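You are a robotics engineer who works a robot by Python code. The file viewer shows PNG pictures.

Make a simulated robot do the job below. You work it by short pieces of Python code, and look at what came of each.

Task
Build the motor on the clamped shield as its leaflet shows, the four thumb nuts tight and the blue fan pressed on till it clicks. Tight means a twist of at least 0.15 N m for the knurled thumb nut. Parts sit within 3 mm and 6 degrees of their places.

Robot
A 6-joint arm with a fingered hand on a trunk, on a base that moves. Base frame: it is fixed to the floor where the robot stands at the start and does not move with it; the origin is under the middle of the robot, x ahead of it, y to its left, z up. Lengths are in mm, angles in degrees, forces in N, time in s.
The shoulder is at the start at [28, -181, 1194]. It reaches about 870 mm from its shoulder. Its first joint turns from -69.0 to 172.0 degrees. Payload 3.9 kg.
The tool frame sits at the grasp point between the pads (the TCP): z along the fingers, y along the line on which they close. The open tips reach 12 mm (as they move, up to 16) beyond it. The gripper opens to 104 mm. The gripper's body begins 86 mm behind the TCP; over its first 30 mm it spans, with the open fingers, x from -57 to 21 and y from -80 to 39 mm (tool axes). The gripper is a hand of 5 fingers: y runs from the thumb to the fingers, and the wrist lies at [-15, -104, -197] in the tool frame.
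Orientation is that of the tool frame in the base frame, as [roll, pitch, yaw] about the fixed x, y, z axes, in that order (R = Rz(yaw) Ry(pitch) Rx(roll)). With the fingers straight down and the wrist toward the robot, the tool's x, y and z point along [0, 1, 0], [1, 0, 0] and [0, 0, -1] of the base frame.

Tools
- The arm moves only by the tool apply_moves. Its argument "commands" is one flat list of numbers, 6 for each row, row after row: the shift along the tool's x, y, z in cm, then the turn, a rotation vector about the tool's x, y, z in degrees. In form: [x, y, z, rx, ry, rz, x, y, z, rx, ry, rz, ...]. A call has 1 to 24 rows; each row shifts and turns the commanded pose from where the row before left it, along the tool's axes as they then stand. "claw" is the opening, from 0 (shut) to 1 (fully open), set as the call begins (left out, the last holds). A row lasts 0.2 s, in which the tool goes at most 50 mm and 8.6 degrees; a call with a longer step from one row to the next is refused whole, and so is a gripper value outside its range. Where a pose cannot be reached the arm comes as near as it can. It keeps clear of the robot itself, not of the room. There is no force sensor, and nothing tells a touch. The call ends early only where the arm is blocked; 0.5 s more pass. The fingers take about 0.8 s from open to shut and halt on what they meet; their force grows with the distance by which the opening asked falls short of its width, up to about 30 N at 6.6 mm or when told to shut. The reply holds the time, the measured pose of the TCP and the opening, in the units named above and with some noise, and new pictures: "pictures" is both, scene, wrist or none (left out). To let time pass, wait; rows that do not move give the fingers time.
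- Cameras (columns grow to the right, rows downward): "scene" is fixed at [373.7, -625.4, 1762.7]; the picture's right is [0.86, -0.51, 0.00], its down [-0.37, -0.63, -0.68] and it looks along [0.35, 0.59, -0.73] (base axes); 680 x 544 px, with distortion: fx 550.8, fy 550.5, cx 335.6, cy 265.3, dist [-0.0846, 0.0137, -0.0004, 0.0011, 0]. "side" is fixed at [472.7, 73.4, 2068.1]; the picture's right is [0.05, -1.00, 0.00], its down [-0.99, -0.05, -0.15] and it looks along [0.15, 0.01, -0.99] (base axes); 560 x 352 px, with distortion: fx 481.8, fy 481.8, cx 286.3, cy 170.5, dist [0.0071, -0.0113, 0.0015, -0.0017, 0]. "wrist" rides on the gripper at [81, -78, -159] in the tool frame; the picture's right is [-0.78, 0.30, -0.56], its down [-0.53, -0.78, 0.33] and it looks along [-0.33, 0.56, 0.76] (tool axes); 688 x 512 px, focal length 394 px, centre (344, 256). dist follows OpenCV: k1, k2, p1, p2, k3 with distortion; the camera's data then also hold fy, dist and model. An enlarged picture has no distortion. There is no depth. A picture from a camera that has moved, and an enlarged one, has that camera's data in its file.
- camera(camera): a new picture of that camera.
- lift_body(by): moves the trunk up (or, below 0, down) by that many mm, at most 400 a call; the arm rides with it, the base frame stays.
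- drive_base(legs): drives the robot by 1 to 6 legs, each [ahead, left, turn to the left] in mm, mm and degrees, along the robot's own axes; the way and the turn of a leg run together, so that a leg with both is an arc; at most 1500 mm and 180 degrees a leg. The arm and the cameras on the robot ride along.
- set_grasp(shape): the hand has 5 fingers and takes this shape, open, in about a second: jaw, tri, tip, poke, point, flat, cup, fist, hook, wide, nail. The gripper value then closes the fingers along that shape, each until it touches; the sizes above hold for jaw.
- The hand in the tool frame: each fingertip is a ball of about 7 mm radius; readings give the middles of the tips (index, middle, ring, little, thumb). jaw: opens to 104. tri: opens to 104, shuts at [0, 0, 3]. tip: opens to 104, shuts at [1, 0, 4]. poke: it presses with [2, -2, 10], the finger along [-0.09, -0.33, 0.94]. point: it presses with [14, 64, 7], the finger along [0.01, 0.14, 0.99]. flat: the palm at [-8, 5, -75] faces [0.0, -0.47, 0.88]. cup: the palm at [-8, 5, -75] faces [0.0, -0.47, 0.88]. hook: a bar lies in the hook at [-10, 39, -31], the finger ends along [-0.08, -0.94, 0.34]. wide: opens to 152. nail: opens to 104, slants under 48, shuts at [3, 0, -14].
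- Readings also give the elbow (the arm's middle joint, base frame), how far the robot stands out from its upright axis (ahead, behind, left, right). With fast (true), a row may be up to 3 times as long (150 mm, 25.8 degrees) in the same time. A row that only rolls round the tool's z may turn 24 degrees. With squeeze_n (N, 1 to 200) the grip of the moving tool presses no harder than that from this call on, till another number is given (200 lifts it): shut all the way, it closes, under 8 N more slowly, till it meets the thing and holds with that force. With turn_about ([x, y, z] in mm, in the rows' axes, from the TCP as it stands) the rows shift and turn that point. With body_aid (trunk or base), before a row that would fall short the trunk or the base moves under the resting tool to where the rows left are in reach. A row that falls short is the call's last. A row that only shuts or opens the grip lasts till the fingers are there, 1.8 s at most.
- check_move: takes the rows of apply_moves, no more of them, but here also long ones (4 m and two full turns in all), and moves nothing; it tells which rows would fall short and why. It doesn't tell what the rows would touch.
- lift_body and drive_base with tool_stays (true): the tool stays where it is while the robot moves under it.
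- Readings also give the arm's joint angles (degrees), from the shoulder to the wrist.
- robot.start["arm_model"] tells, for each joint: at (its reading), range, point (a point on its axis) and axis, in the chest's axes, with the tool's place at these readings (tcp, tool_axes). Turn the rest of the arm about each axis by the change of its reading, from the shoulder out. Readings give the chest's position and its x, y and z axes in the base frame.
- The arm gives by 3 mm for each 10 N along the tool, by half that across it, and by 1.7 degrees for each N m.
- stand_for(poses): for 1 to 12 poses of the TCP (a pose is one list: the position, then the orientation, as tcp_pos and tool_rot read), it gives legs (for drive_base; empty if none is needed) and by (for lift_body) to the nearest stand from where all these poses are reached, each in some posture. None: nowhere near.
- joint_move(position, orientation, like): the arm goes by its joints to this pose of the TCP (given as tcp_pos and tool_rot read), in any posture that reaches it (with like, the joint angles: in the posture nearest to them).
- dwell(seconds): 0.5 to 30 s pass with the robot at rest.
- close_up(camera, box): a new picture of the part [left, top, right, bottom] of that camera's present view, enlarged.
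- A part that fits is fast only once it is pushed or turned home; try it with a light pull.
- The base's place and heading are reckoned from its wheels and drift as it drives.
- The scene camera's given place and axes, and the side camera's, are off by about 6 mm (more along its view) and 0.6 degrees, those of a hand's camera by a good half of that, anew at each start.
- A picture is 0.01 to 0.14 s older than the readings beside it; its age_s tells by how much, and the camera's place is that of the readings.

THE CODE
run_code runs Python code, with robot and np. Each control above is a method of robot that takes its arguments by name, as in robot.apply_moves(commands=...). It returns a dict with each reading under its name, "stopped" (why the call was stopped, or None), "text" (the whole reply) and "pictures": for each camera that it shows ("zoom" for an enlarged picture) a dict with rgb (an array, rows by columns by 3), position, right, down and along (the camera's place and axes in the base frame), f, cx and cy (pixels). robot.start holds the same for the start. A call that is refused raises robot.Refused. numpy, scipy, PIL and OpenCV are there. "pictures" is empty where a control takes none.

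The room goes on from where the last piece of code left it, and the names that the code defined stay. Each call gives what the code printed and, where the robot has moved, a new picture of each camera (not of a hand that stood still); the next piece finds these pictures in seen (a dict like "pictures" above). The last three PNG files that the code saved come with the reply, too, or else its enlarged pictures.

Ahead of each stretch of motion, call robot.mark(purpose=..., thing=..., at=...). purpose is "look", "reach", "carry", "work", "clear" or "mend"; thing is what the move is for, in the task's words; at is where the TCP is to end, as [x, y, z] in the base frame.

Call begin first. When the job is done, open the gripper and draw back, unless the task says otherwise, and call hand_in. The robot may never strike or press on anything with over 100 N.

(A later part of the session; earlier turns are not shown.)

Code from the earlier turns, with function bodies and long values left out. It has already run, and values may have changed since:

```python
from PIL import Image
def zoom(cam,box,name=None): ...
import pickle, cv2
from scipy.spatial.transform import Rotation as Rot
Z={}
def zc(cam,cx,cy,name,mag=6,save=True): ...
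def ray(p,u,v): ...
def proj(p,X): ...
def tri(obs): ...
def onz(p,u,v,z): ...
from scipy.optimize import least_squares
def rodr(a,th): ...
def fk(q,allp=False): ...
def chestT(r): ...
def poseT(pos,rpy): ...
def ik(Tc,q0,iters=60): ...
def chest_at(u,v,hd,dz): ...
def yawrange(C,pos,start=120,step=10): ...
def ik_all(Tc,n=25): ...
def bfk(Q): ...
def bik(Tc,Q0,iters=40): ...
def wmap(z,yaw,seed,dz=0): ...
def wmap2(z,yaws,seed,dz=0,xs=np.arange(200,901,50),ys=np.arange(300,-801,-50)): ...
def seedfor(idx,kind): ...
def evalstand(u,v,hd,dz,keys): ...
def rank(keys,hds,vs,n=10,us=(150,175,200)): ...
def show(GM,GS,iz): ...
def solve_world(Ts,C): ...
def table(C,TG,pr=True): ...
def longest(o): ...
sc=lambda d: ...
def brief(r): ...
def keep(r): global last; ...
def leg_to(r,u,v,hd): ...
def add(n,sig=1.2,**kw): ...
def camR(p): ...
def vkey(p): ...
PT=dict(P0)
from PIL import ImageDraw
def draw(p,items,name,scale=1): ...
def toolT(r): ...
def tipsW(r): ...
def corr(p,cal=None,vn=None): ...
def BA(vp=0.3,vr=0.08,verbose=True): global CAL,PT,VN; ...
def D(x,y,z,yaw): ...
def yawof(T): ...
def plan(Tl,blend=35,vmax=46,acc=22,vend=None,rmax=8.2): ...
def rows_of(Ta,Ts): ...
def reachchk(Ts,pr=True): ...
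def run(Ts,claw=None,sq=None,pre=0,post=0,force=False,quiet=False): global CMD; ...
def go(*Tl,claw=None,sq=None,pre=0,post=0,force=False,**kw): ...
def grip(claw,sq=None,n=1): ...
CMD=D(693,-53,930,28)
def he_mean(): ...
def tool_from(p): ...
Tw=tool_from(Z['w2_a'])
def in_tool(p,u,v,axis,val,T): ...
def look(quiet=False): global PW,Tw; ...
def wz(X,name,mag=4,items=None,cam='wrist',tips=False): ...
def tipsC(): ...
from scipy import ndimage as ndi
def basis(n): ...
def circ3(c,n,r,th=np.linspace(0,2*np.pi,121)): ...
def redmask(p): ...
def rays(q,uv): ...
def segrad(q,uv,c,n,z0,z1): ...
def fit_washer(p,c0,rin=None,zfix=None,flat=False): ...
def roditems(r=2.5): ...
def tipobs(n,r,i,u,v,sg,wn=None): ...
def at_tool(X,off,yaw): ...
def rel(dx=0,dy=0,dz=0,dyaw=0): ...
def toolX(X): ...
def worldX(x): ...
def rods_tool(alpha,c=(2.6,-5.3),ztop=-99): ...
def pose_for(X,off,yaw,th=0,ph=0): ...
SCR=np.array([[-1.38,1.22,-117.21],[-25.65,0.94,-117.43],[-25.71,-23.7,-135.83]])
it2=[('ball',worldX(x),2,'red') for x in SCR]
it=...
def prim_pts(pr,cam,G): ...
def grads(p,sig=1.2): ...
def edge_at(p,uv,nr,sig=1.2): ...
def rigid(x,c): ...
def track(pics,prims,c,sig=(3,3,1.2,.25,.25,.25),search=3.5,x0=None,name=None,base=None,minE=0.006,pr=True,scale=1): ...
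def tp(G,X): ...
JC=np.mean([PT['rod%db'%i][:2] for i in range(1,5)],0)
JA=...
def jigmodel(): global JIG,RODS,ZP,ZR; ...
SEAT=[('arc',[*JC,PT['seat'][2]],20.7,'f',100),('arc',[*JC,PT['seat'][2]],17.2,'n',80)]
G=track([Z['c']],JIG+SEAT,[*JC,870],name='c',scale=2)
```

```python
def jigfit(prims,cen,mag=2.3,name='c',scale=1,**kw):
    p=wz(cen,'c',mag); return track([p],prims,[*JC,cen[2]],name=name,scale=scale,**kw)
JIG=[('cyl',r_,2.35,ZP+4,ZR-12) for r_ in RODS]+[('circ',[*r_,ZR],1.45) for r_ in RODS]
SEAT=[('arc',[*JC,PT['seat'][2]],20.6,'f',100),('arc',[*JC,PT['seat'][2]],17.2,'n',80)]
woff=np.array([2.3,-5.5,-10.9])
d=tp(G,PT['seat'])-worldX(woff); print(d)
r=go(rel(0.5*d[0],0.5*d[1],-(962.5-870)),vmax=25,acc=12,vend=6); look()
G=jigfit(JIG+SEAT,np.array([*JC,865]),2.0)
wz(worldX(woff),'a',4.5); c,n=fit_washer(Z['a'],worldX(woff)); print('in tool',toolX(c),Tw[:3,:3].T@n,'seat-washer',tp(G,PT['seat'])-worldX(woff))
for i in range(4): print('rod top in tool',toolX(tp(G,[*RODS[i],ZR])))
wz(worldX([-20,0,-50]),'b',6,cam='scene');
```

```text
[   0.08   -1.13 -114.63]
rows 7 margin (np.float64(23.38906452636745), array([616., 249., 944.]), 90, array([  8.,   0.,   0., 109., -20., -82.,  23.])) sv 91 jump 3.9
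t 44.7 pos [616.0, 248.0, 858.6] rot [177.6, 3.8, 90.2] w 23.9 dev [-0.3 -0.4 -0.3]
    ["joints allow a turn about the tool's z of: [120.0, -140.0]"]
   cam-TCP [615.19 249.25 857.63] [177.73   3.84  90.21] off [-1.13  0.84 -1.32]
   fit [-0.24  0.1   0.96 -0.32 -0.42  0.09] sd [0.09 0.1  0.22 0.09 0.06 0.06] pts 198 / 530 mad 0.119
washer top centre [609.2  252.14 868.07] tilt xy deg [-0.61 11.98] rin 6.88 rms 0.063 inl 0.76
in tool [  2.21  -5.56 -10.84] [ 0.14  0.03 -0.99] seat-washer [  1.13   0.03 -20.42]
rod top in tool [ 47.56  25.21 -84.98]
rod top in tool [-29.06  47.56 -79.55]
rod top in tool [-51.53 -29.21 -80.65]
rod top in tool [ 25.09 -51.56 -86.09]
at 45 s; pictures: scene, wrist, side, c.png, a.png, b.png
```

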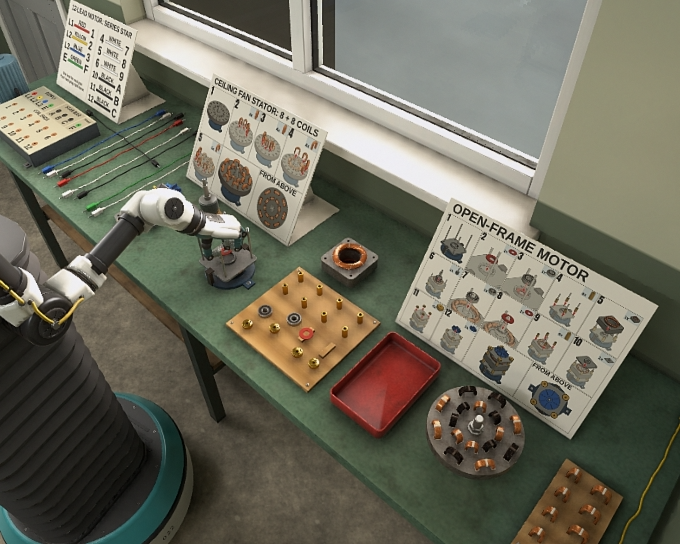

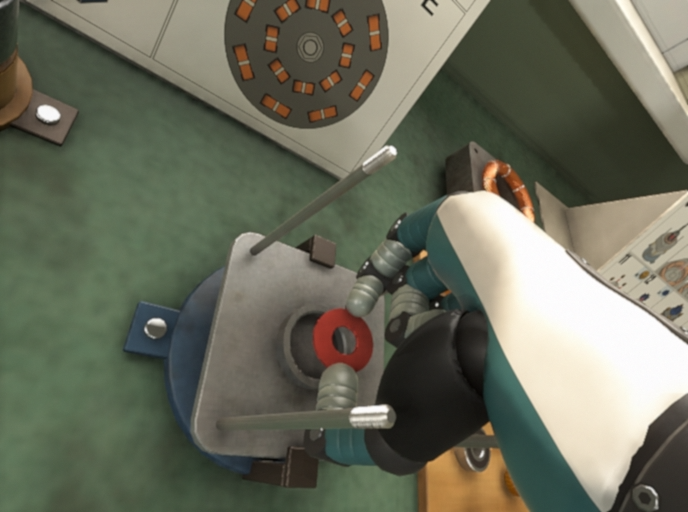

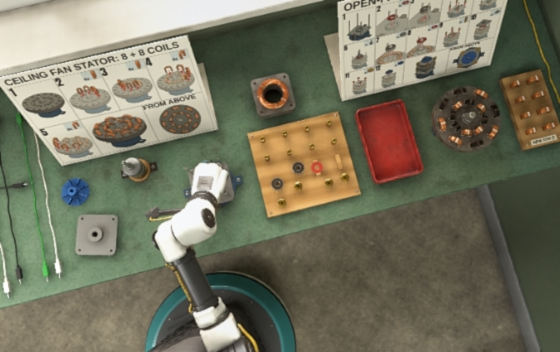

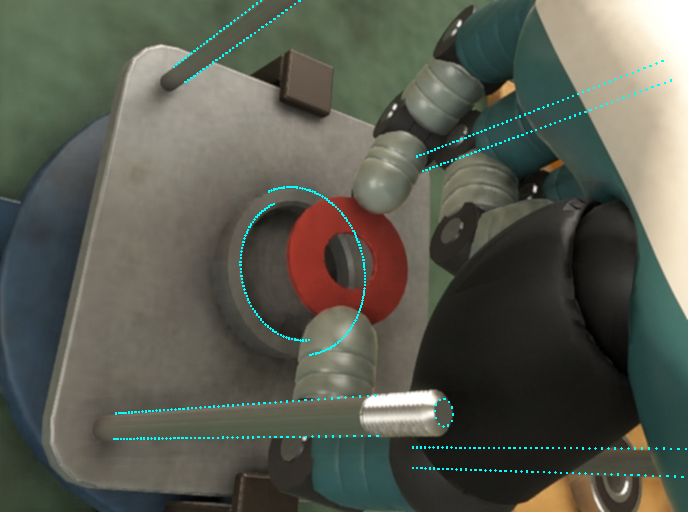

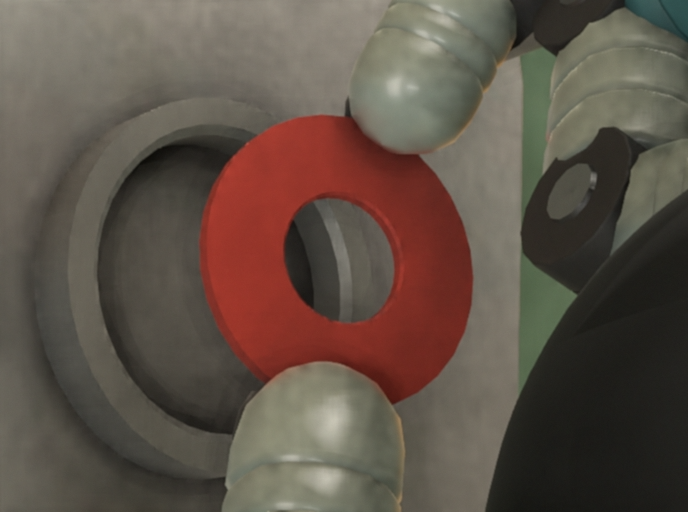

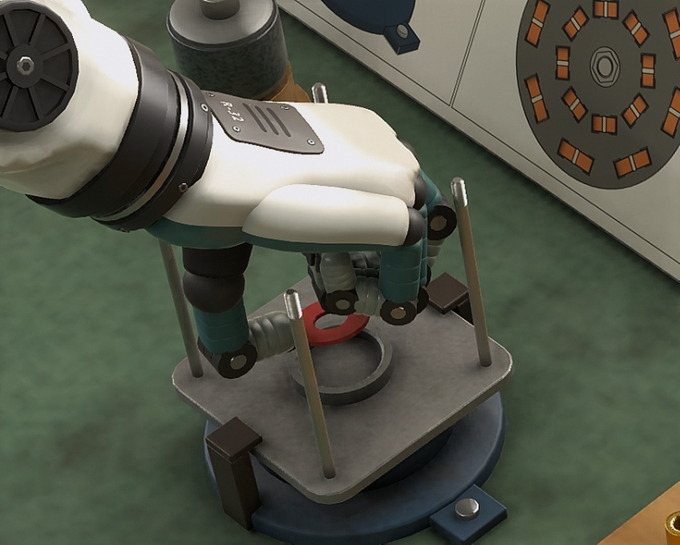

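```python
r=go(rel(0.6,0.3,-13.3),vmax=8,acc=5,vend=4); look()
G=jigfit(JIG[:1]+JIG[3:4]+JIG[7:]+[('arc',[*JC,PT['seat'][2]],20.6,'n',70),('arc',[*JC,PT['seat'][2]],17.2,'n',70)],np.array([*JC,865]),2.0)
wz(worldX(woff),'a',4.5,[('circ',tp(G,PT['seat']),17.2,'cyan'),('circ',tp(G,PT['seat']),20.6,'cyan')]); c,n=fit_washer(Z['a'],worldX(woff)); print('in tool',toolX(c),Tw[:3,:3].T@n,'seat-washer',tp(G,PT['seat'])-c)
wz(worldX([-20,0,-50]),'b',6,cam='scene');
```

```text
rows 4 margin (np.float64(23.490278133983637), array([616., 248., 857.]), 90, array([  4.,   0.,   0.,  96., -22., -67.,  30.])) sv 93 jump 0.9
t 46.0 pos [617.5, 250.0, 845.1] rot [177.6, 3.8, 90.2] w 23.9 dev [ 0.6  1.3 -0.5]
    ["joints allow a turn about the tool's z of: [140.0, -200.0]"]
   cam-TCP [617.71 249.14 845.93] [177.67   3.9   90.12] off [0.78 0.44 0.28]
   fit [ 0.17 -0.16  2.34 -0.39 -0.46 -0.  ] sd [0.19 0.15 0.33 0.09 0.06 0.18] pts 218 / 278 mad 0.079
washer top centre [611.37 252.45 856.98] tilt xy deg [-0.74 11.89] rin 6.81 rms 0.076 inl 0.78
in tool [  2.56  -5.87 -11.51] [ 0.14  0.03 -0.99] seat-washer [-0.57 -0.45 -7.9 ]
at 46 s; pictures: scene, wrist, side, c.png, a.png, b.png
```

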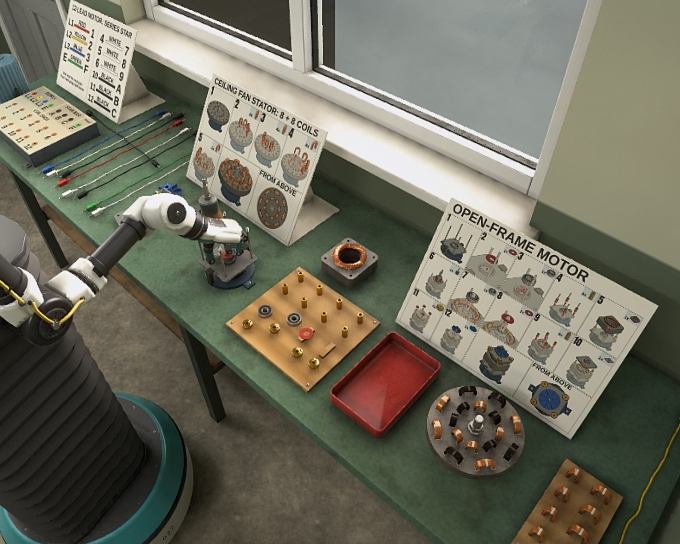

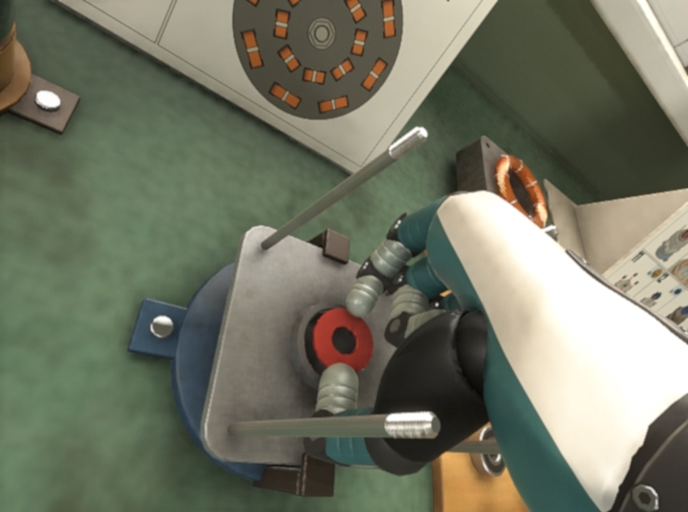

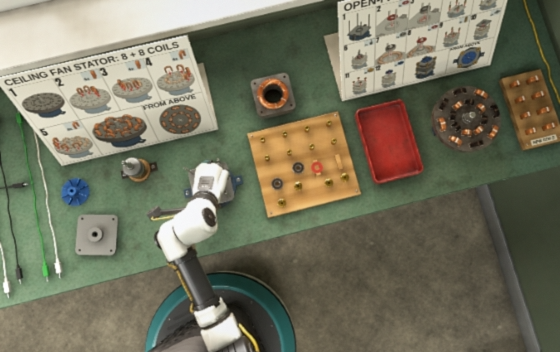

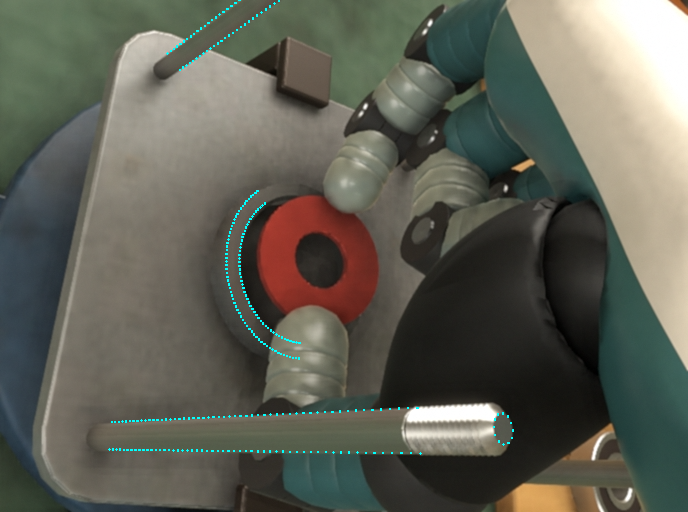

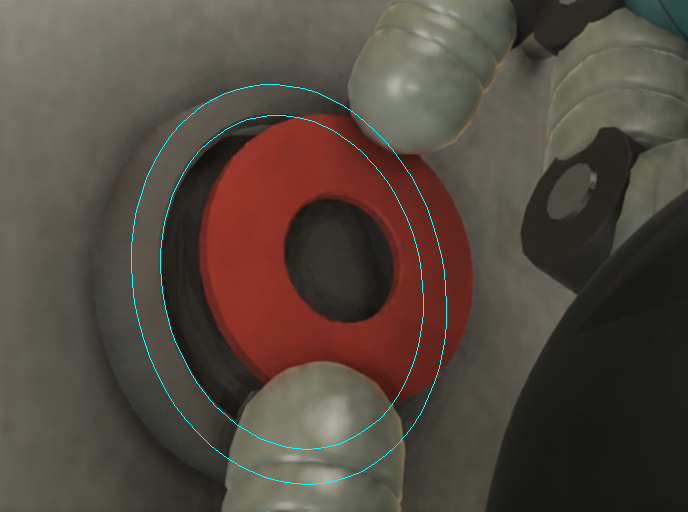

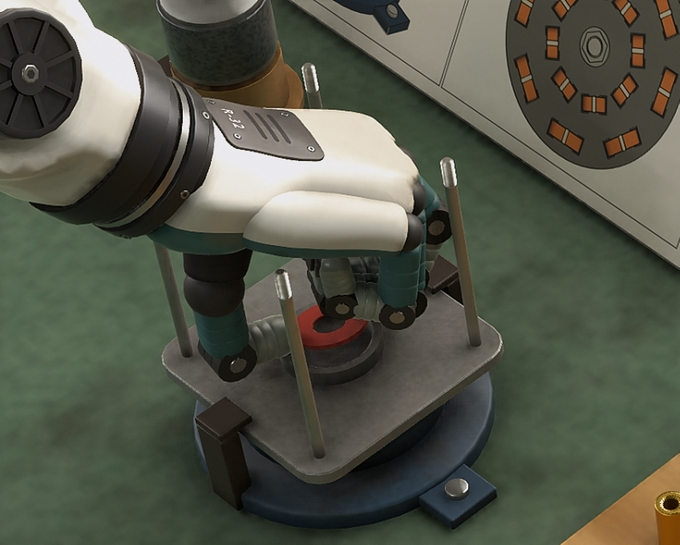

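```python
Gi=np.linalg.inv(G); cm=tp(Gi,c); nm=Gi[:3,:3]@n
def washer_scene(p,cm,nm):
    q=corr(p); m=redmask(p); uv0=proj(q,cm); lab,k=ndi.label(m); best=None
    yy,xx=np.mgrid[:m.shape[0],:m.shape[1]]; m&=np.hypot(xx-uv0[0],yy-uv0[1])<60
    big=cv2.resize(cv2.GaussianBlur(m.astype(np.float32),(0,0),0.8),None,fx=4,fy=4)>0.5
    cs,_=cv2.findContours(big.astype(np.uint8),cv2.RETR_LIST,cv2.CHAIN_APPROX_NONE); uv=(np.concatenate(cs)[:,0,:].astype(float)[::3]+0.5)/4
    def f(x):
        mn,mx=segrad(q,uv,cm+[x[0],x[1],0],nm,-2,0); return np.where(mn>10,mn-15,mx-6.7)
    x=np.zeros(2)
    for sc in (1,.3,.15): x=least_squares(f,x,loss='cauchy',f_scale=sc).x
    return cm+[x[0],x[1],0]
cs_=washer_scene(Z['b'],cm,nm); print('wrist',cm-[*JC,PT['seat'][2]],'scene at same height',cs_-[*JC,PT['seat'][2]])
Gs=track([Z['b']],JIG,[*JC,880],sig=(2,2,.3,.1,.1,.1),search=2,name='b')
```

```text
wrist [0.44 0.4  7.89] scene at same height [1.12 1.44 7.89]
   fit [ 0.05  1.08  0.02  0.01 -0.02 -0.01] sd [0.13 0.4  0.29 0.09 0.08 0.07] pts 127 / 480 mad 0.249
at 46 s; pictures: b.png
```

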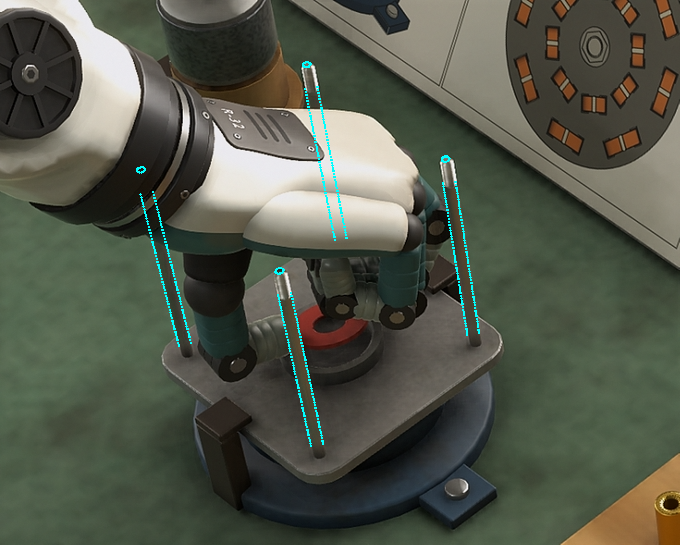

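```python
r=run([rel(-1.2,-0.1,-1.2)],post=1)
r=grip(0.40); look()
wz(PT['seat'],'a',4.5); wz(PT['seat'],'b',6,cam='scene');
```

```text
rows 2 margin (np.float64(23.416481395564876), array([616., 249., 844.]), 90, array([  3.,   0.,   0.,  94., -22., -64.,  30.])) sv 92 jump 0.5
t 46.6 pos [616.7, 247.5, 844.6] rot [177.6, 3.8, 90.2] w 23.9 dev [ 1.  -1.1  0.2]
    ["joints allow a turn about the tool's z of: [140.0, -200.0]"]
t 48.0 pos [617.0, 247.5, 844.7] rot [177.6, 3.8, 90.2] w 41.9 dev [ 1.3 -1.1  0.3]
    ["joints allow a turn about the tool's z of: [140.0, -200.0]"]
   tips [[0.7, 28.4, -14.3], [-8.9, -4.1, -47.5], [0.6, -29.4, -14.3]]
   cam-TCP [616.28 248.86 843.52] [177.7    3.99  90.29] off [ 0.56  0.25 -0.93]
at 48 s; pictures: scene, wrist, side, a.png, b.png
```

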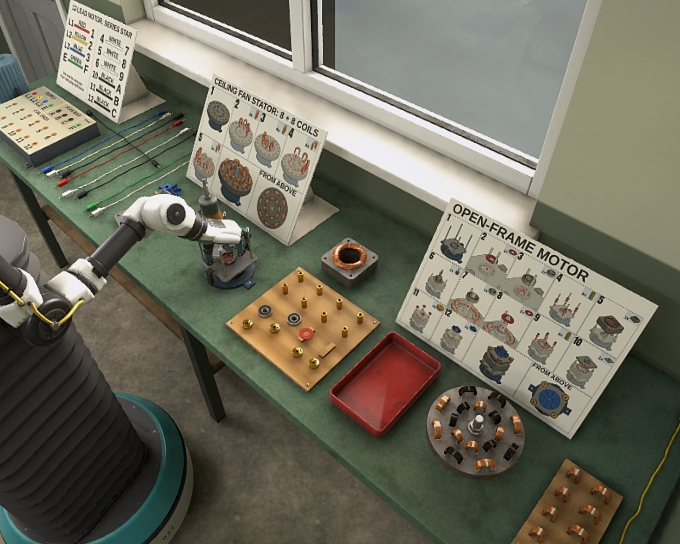

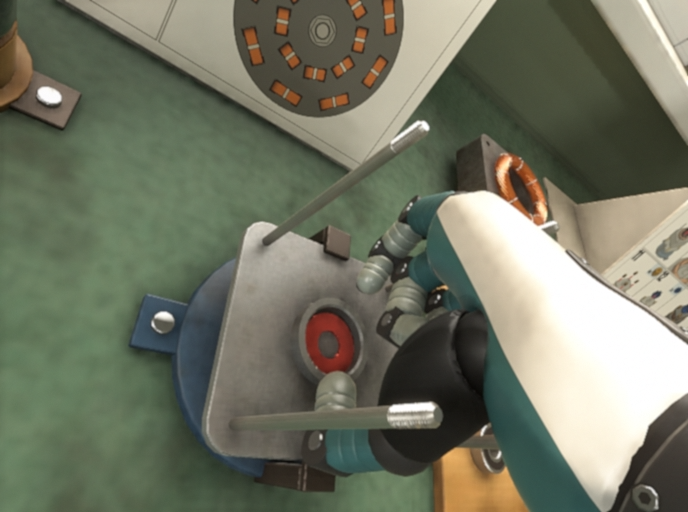

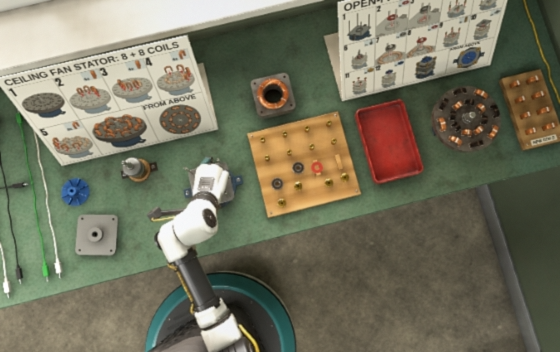

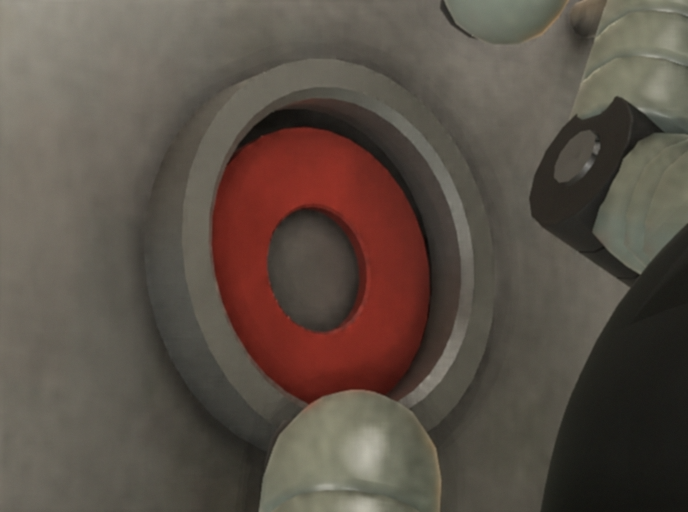

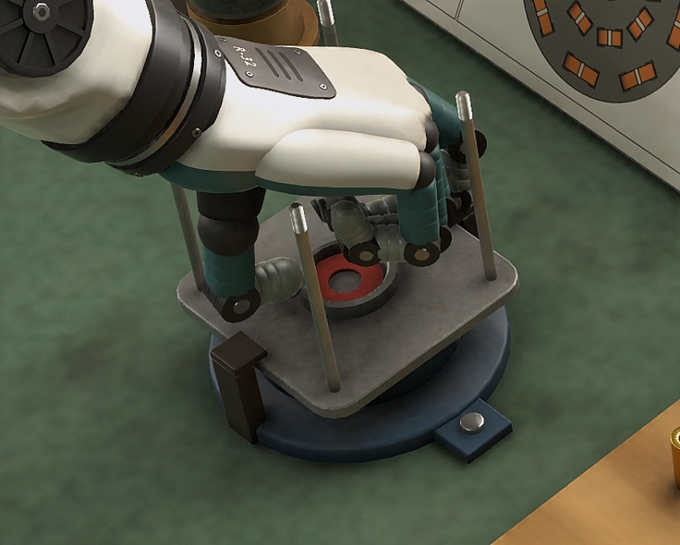

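```python
zs=PT['seat'][2]
pa=Z['a']; p2=wz(np.array([*JC,865]),'c',2.0)
G=track([pa,p2],JIG[:1]+JIG[3:4]+JIG[7:]+[('circ',[*JC,zs],20.6),('arc',[*JC,zs],17.2,'n',70)],[*JC,zs],name='a',scale=2)
c,n=fit_washer(pa,tp(G,[*JC,zs-4]),rin=6.7); print(tp(np.linalg.inv(G),c)-[*JC,zs])
def radprof(p,G,c,rs,a0=0,a1=360):
    q=corr(p,None,{}); out=[]
    for r_ in rs:
        P,Tn=prim_pts(('circ',c,r_,(a0,a1)),q['position'],G); uv=proj(q,P); tv=proj(q,P+.1*Tn)-uv; tv/=np.linalg.norm(tv,axis=1,keepdims=True)
        out.append(np.median(edge_at(p,uv[None],np.c_[-tv[:,1],tv[:,0]][None])))
    out=np.array(out); return [(round(rs[i],2),round(out[i],3)) for i in range(1,len(rs)-1) if out[i]>out[i-1] and out[i]>=out[i+1] and out[i]>0.002]
print('near',radprof(pa,G,[*JC,zs],np.arange(14,23,.05),70,190)); print('far',radprof(pa,G,[*JC,zs],np.arange(14,23,.05),-90,10))
robot.mark(purpose='clear',thing='red washer',at=[616,249,950])
B=PT['brB']; Tb=pose_for([B[0],B[1],905],[0,0,0],45,0,2)
Ts=plan([CMD,rel(0,0,125),pose_for([650,110,965],[0,0,0],62,1,2),Tb],blend=(22,60)); reachchk(Ts)
k=4; 
r=run(Ts)
robot.mark(purpose='reach',thing='bearing',at=[float(B[0]),float(B[1]),822])
r=keep(robot.set_grasp(shape='tri'))
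r=go(pose_for([B[0],B[1],850],[0,0,0],45,0,2),claw=0.385,post=1); look(); print(r['fingertips'])
wz(B,'d',3.5,[('circ',B,16,'cyan')],tips=True);
```

```text
fit [ 0.64 -0.18  0.19  0.16 -0.11  0.16] sd [0.1  0.1  0.17 0.11 0.07 0.1 ] pts 414 / 590 mad 0.065
washer top centre [612.55 249.85 840.67] tilt xy deg [ 6.89 -3.77] rin 6.5 rms 0.099 inl 0.5
[ 1.21 -2.26 -6.27]
near [(np.float64(14.4), np.float64(0.01)), (np.float64(14.5), np.float64(0.011)), (np.float64(14.6), np.float64(0.011)), (np.float64(14.8), np.float64(0.008)), (np.float64(14.9), np.float64(0.008)), (np.float64(15.05), np.float64(0.011)), (np.float64(15.35), np.float64(0.014)), (np.float64(15.85), np.float64(0.019)), (np.float64(16.0), np.float64(0.018)), (np.float64(16.15), np.float64(0.019)), (np.float64(17.05), np.float64(0.181)), (np.float64(20.65), np.float64(0.062)), (np.float64(22.15), np.float64(0.003)), (np.float64(22.45), np.float64(0.005)), (np.float64(22.55), np.float64(0.004)), (np.float64(22.65), np.float64(0.005))]
far [(np.float64(14.25), np.float64(0.008)), (np.float64(14.6), np.float64(0.004)), (np.float64(14.75), np.float64(0.003)), (np.float64(15.6), np.float64(0.15)), (np.float64(17.45), np.float64(0.087)), (np.float64(18.1), np.float64(0.002)), (np.float64(18.25), np.float64(0.002)), (np.float64(20.05), np.float64(0.002)), (np.float64(20.6), np.float64(0.039)), (np.float64(21.0), np.float64(0.004)), (np.float64(21.3), np.float64(0.008)), (np.float64(21.45), np.float64(0.007)), (np.float64(21.7), np.float64(0.009)), (np.float64(21.8), np.float64(0.008)), (np.float64(21.9), np.float64(0.009)), (np.float64(22.05), np.float64(0.01)), (np.float64(22.35), np.float64(0.012)), (np.float64(22.45), np.float64(0.011)), (np.float64(22.6), np.float64(0.01))]
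rows 10 margin (np.float64(23.373599685234336), array([616., 249., 896.]), 90, array([  5.,   0.,   0., 103., -21., -74.,  27.])) sv 79 jump 9.9
rows 10 margin (np.float64(23.373599685234336), array([616., 249., 896.]), 90, array([  5.,   0.,   0., 103., -21., -74.,  27.])) sv 79 jump 9.9
t 50.6 pos [665.6, 31.2, 905.6] rot [178.0, -0.1, 44.9] w 41.9 dev [-1.1 -0.8  0.6]
    ["joints allow a turn about the tool's z of: [60.0, -190.0]"]
rows 4 margin (np.float64(30.423404671376943), array([667.,  32., 893.]), 45, array([  3.,  30.,   0.,  93.,  -7., -85.,  75.])) sv 88 jump 5.1
t 53.0 pos [666.9, 31.6, 848.7] rot [178.0, -0.2, 44.9] w 42.7 dev [ 0.2 -0.4 -1.3]
    ["joints allow a turn about the tool's z of: [100.0, -160.0]"]
   cam-TCP [666.98  31.33 849.32] [177.99  -0.16  44.95] off [ 0.25 -0.65 -0.68]
[[8.0, 26.9, 4.4], [-9.1, 27.0, 4.3], [-24.9, -6.7, -57.0], [-36.1, -8.1, -62.7], [-0.2, -27.7, 3.2]]
at 53 s; pictures: scene, wrist, side, a.png, a1.png, d.png
```

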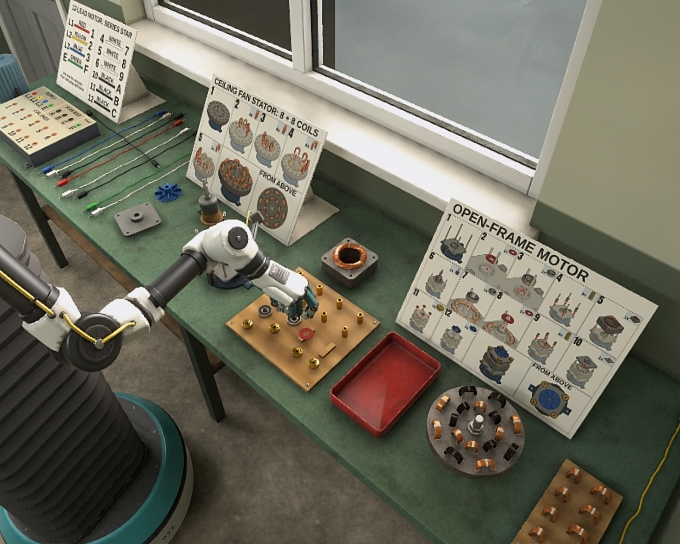

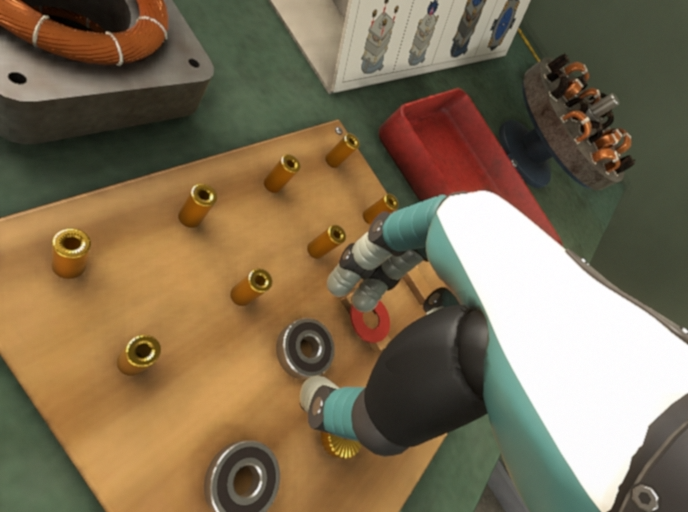

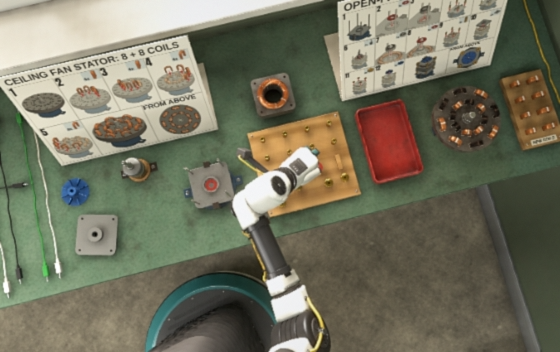

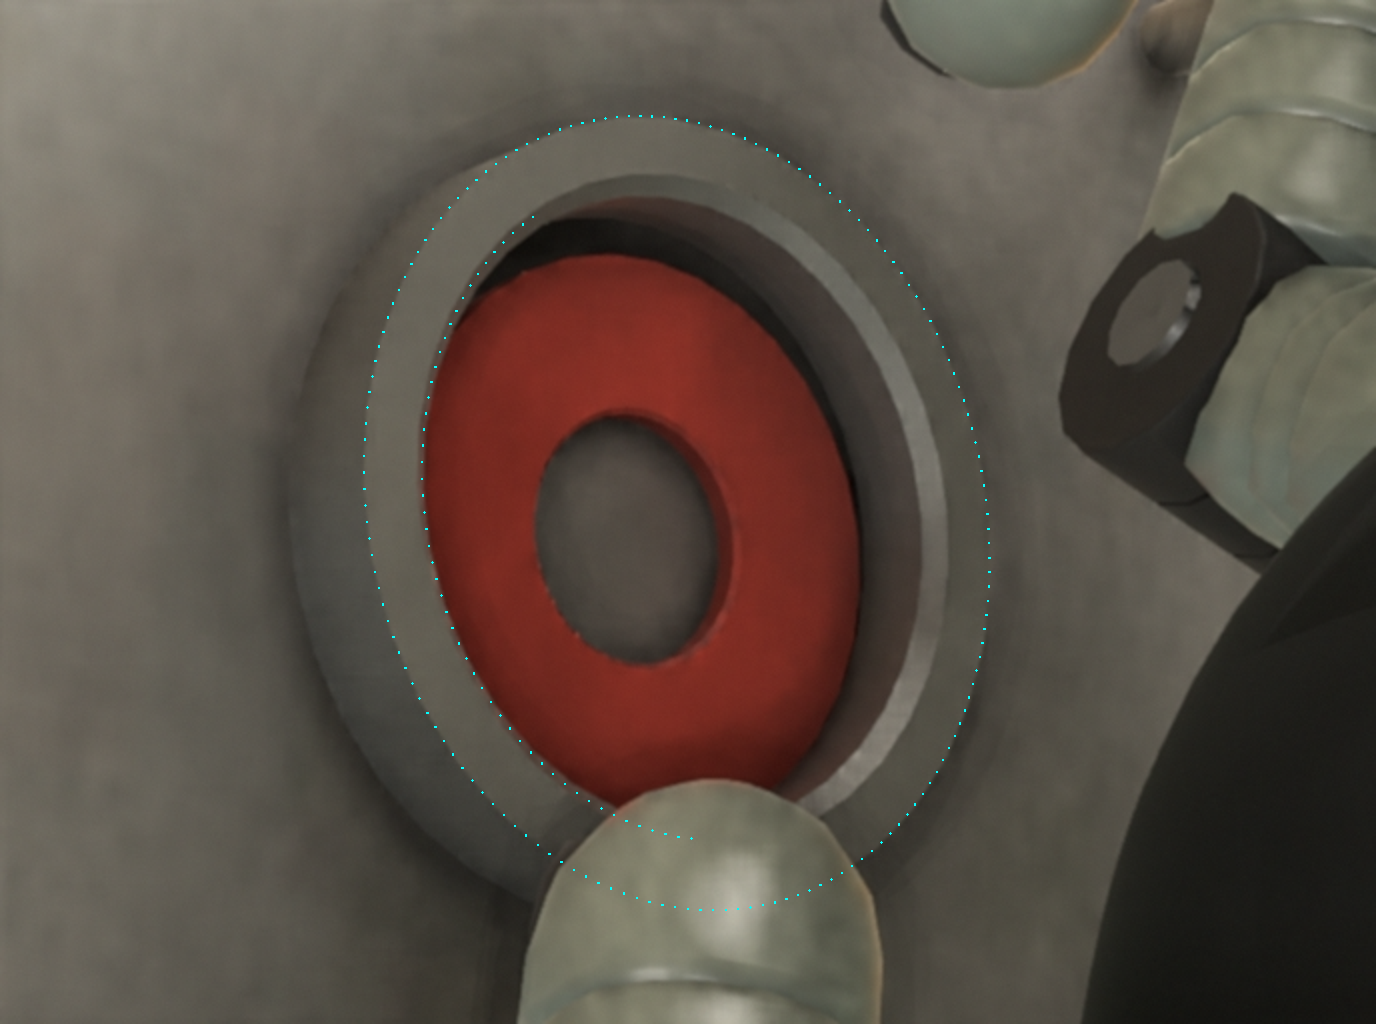

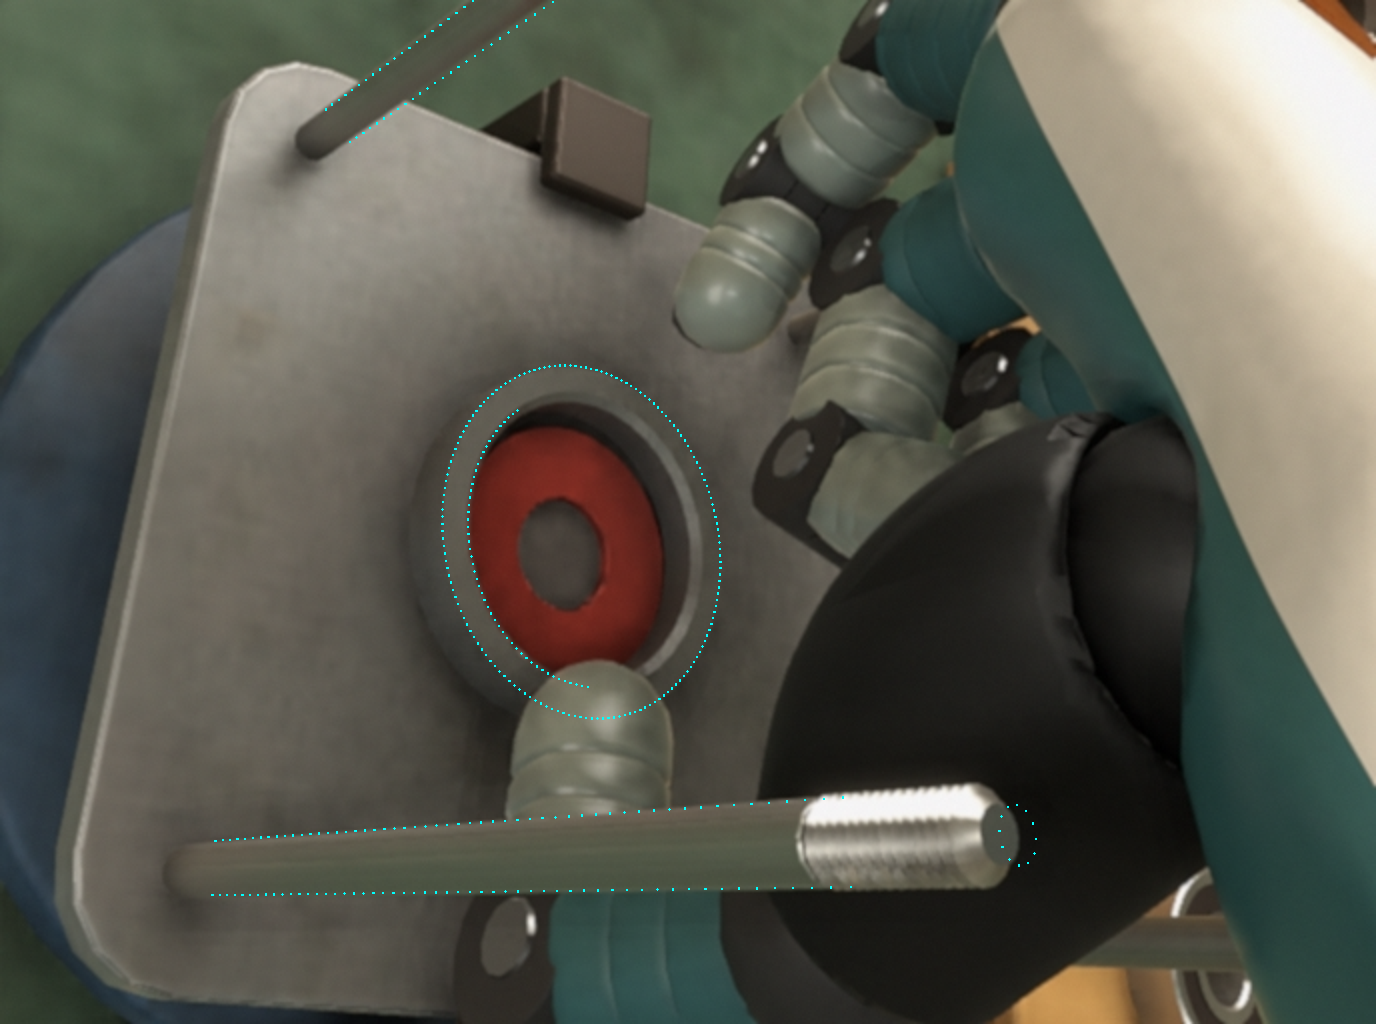

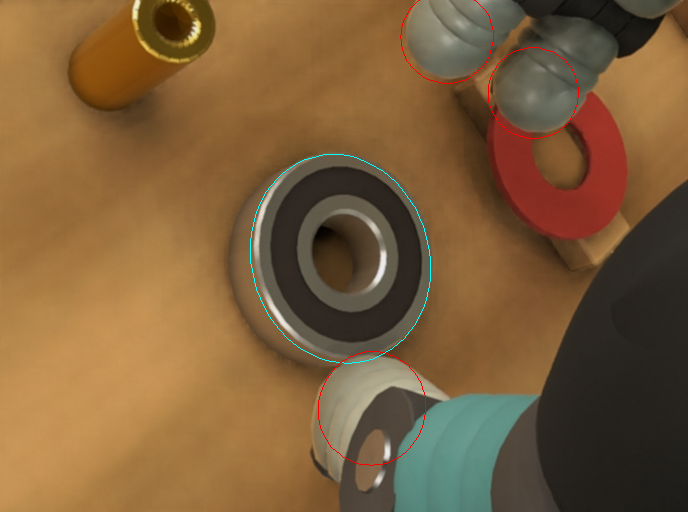

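```python
def peaks(l,th=0.02): return [(float(a),float(b)) for a,b in l if b>th]
p=wz([*JC,zs],'e',6,cam='side'); Image.fromarray(p['rgb'][105:245,210:350]).resize((560,560),Image.BICUBIC).save('e.png')
c,n=fit_washer(p,np.array([*JC,zs-4]),zfix=zs-4,flat=True); print(c[:2]-JC)
p=Z['d']; G=track([p],[('circ',B,13.4),('circ',B,8.9)],B,sig=(3,3,.1,.1,.1,.1),search=2)
print(peaks(radprof(p,G,B,np.arange(4,18,.05))))
print('bearing in tool',toolX(tp(G,B)))
```

```text
washer top centre [609.92 252.42 842.75] tilt xy deg [-0.  0.] rin 6.79 rms 0.098 inl 0.42
[-0.76  0.15]
   fit [ 0.23 -0.96  0.08 -0.08 -0.   -0.  ] sd [0.04 0.08 0.1  0.1  0.1  0.1 ] pts 170 / 174 mad 0.109
[(5.85, 0.133), (6.0, 0.134), (6.55, 0.09), (6.75, 0.117), (9.05, 0.262), (13.5, 0.265), (15.5, 0.073), (16.05, 0.061)]
bearing in tool [-0.31 -0.8  28.55]
at 53 s; pictures: e.png
```

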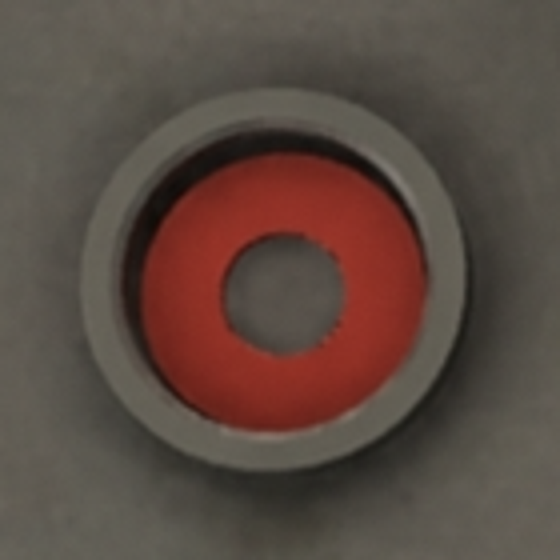

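```python
BR=lambda c:[('circ',c,13.5),('circ',c,9.05)]
bc=tp(G,B); d=bc-worldX([-0.4,0,1.8]); print(d)
r=go(rel(*d),vmax=14,acc=10,vend=5); look()
r=grip(0,6); look()
def held(prims_at,off,sig=(2,2,2,4,4,.01),mag=4.5,name='a',search=2,cen=None,**kw):
    """fit a held part; its model is upright with its origin at the tool point off"""
    c0=worldX(off); p=wz(c0 if cen is None else worldX(cen),name,mag); G=track([p],prims_at(c0),c0,sig=sig,search=search,name=name,**kw)
    c=tp(G,c0); n=G[:3,2]; print('   held: tool',toolX(c),'world',c,'lean deg',np.degrees(n[:2])); return c,n
c,n=held(BR,[-0.4,0,1.8])
robot.mark(purpose='carry',thing='bearing',at=[float(JC[0]),float(JC[1]),857])
r=go(rel(0,0,20),vmax=8,acc=6); look(); print(r['fingertips'])
c,n=held(BR,[-0.4,0,1.8],name='b')
```

```text
[  0.21   0.02 -26.76]
rows 4 margin (np.float64(38.47784956707322), array([667.,  32., 844.]), 45, array([  3.,  26.,   0.,  84., -11., -77.,  76.])) sv 98 jump 2.2
t 54.2 pos [667.8, 32.0, 822.7] rot [177.9, -0.1, 44.9] w 39.1 dev [ 0.9  0.  -0.5]
    ["joints allow a turn about the tool's z of: [90.0, -150.0]"]
   cam-TCP [666.16  32.46 823.48] [177.96  -0.15  44.97] off [-0.78  0.46  0.23]
t 55.4 pos [666.5, 32.1, 824.1] rot [178.2, 0.0, 45.0] w 23.8 dev [-0.4  0.1  0.9]
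    ["joints allow a turn about the tool's z of: [90.0, -150.0]"]
   tips [[8.3, 18.5, 4.0], [-9.1, 18.5, 3.9], [0.0, -21.5, 2.5]]
   cam-TCP [665.38  31.97 823.86] [178.03  -0.09  44.95] off [-1.56 -0.03  0.62]
   fit [-1.19  0.54 -0.15 -0.1  -0.01  0.  ] sd [0.03 0.28 0.39 0.34 0.36 0.01] pts 176 / 177 mad 0.02
   held: tool [-0.86 -1.23  1.91] world [663.95  32.18 821.91] lean deg [-0.01  0.1 ]
rows 4 margin (np.float64(38.695181155808086), array([667.,  32., 843.]), 45, array([  3.,  26.,   0.,  84., -11., -76.,  76.])) sv 98 jump 1.3
t 56.6 pos [665.4, 32.0, 843.3] rot [178.0, -0.1, 44.9] w 23.9 dev [-1.5  0.   0.1]
    ["joints allow a turn about the tool's z of: [90.0, -150.0]"]
   cam-TCP [667.01  33.02 842.55] [178.07  -0.13  45.08] off [ 0.07  1.02 -0.69]
[[7.9, 17.9, 4.6], [-8.2, 19.0, 3.9], [-25.1, -5.2, -64.9], [-37.7, -6.4, -70.7], [0.0, -21.5, 2.5]]
   fit [-1.27  0.46 -0.05 -0.55  0.68 -0.  ] sd [0.03 0.29 0.39 0.35 0.37 0.01] pts 173 / 177 mad 0.023
   held: tool [-0.97 -1.22  1.81] world [665.51  33.16 840.7 ] lean deg [0.68 0.55]
at 57 s; pictures: scene, wrist, side, a.png, b.png
```

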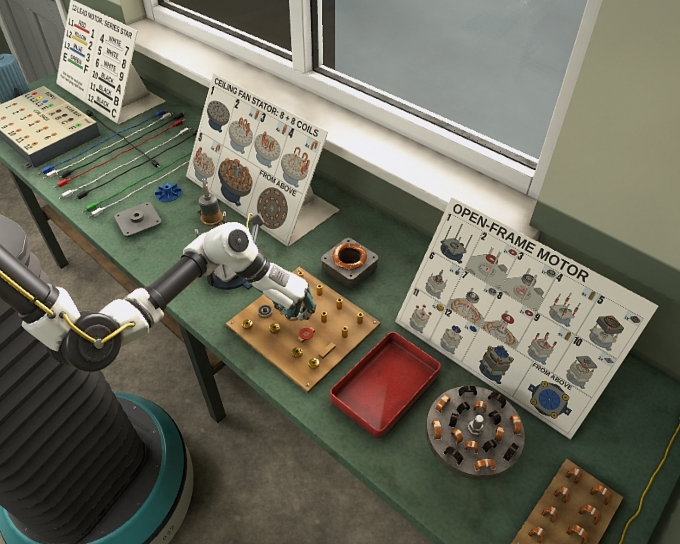

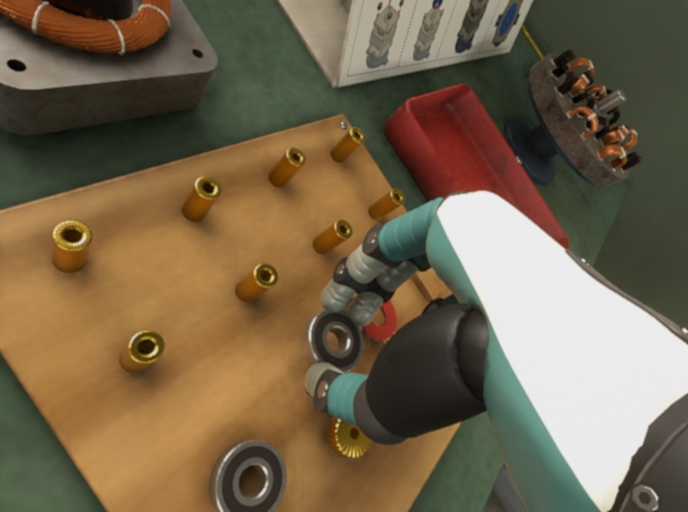

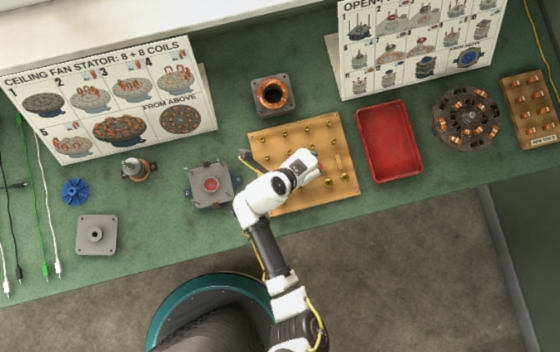

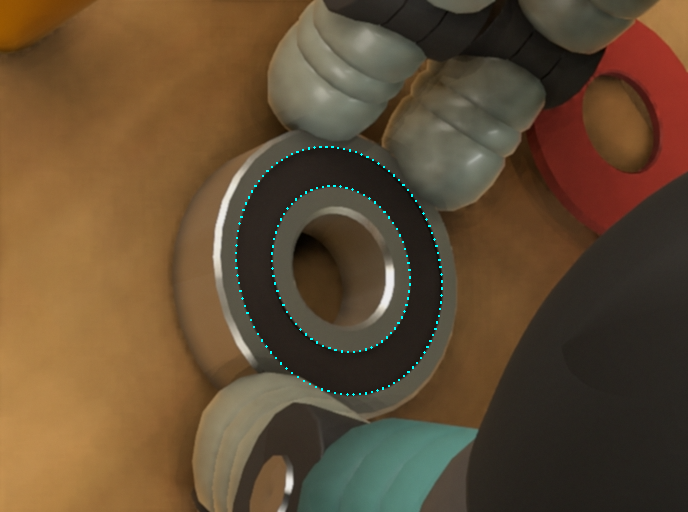

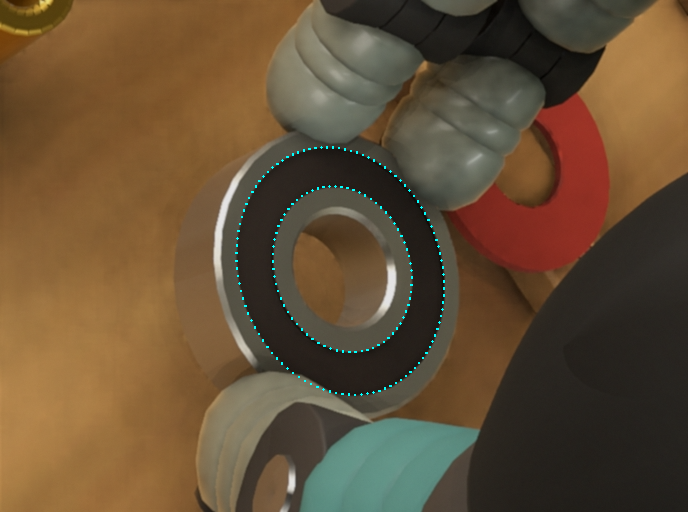

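```python
boff=np.array([-0.95,-1.22,1.85])
SEATP=[('circ',[*JC,zs],20.6),('arc',[*JC,zs],17.42,'f',80)]
def P_(z,yaw=96.5): return pose_for([JC[0],JC[1],z],boff,yaw,0,2)
r=go(rel(0,0,60),pose_for([640,150,975],boff,78,0,2),P_(975),P_(zs+10+12),blend=(40,50,22),vmax=36,acc=14,vend=7); look(); print(r['fingertips'])
c,n=held(BR,boff,name='a')
p2=wz(np.array([*JC,865]),'c',2.0)
G=track([Z['a'],p2],JIG[:1]+JIG[3:4]+SEATP[:1],[*JC,zs],name='a'); print('seat-bearing',tp(G,[*JC,zs])-c)
wz(worldX([-20,0,-30]),'b',6,cam='scene');
```

```text
rows 15 margin (np.float64(25.863479675505346), array([629., 194., 977.]), 86, array([  7.,  15.,   0., 115.,  -6., -89.,  34.])) sv 74 jump 8.3
t 59.9 pos [611.0, 253.4, 869.4] rot [178.0, -0.3, 96.6] w 23.9 dev [-0.7  0.1 -1.2]
    ["joints allow a turn about the tool's z of: [110.0, -130.0]"]
   cam-TCP [611.17 252.65 869.5 ] [178.1   -0.21  96.43] off [-0.55 -0.69 -1.14]
[[7.9, 17.9, 4.6], [-8.2, 19.0, 3.9], [-25.4, -4.2, -65.9], [-37.7, -6.4, -70.7], [0.0, -21.5, 2.5]]
   fit [ 0.04  0.02 -0.07 -0.91  0.03 -0.  ] sd [0.22 0.18 0.4  0.36 0.36 0.01] pts 172 / 177 mad 0.018
   held: tool [-0.93 -1.18  1.92] world [610.16 251.61 867.54] lean deg [0.03 0.91]
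   fit [ 0.65 -1.51 -0.67  0.1   0.01  0.09] sd [0.17 0.12 0.32 0.15 0.14 0.09] pts 297 / 523 mad 0.095
seat-bearing [  1.17  -0.85 -21.46]
at 60 s; pictures: scene, wrist, side, a.png, a1.png, b.png
```

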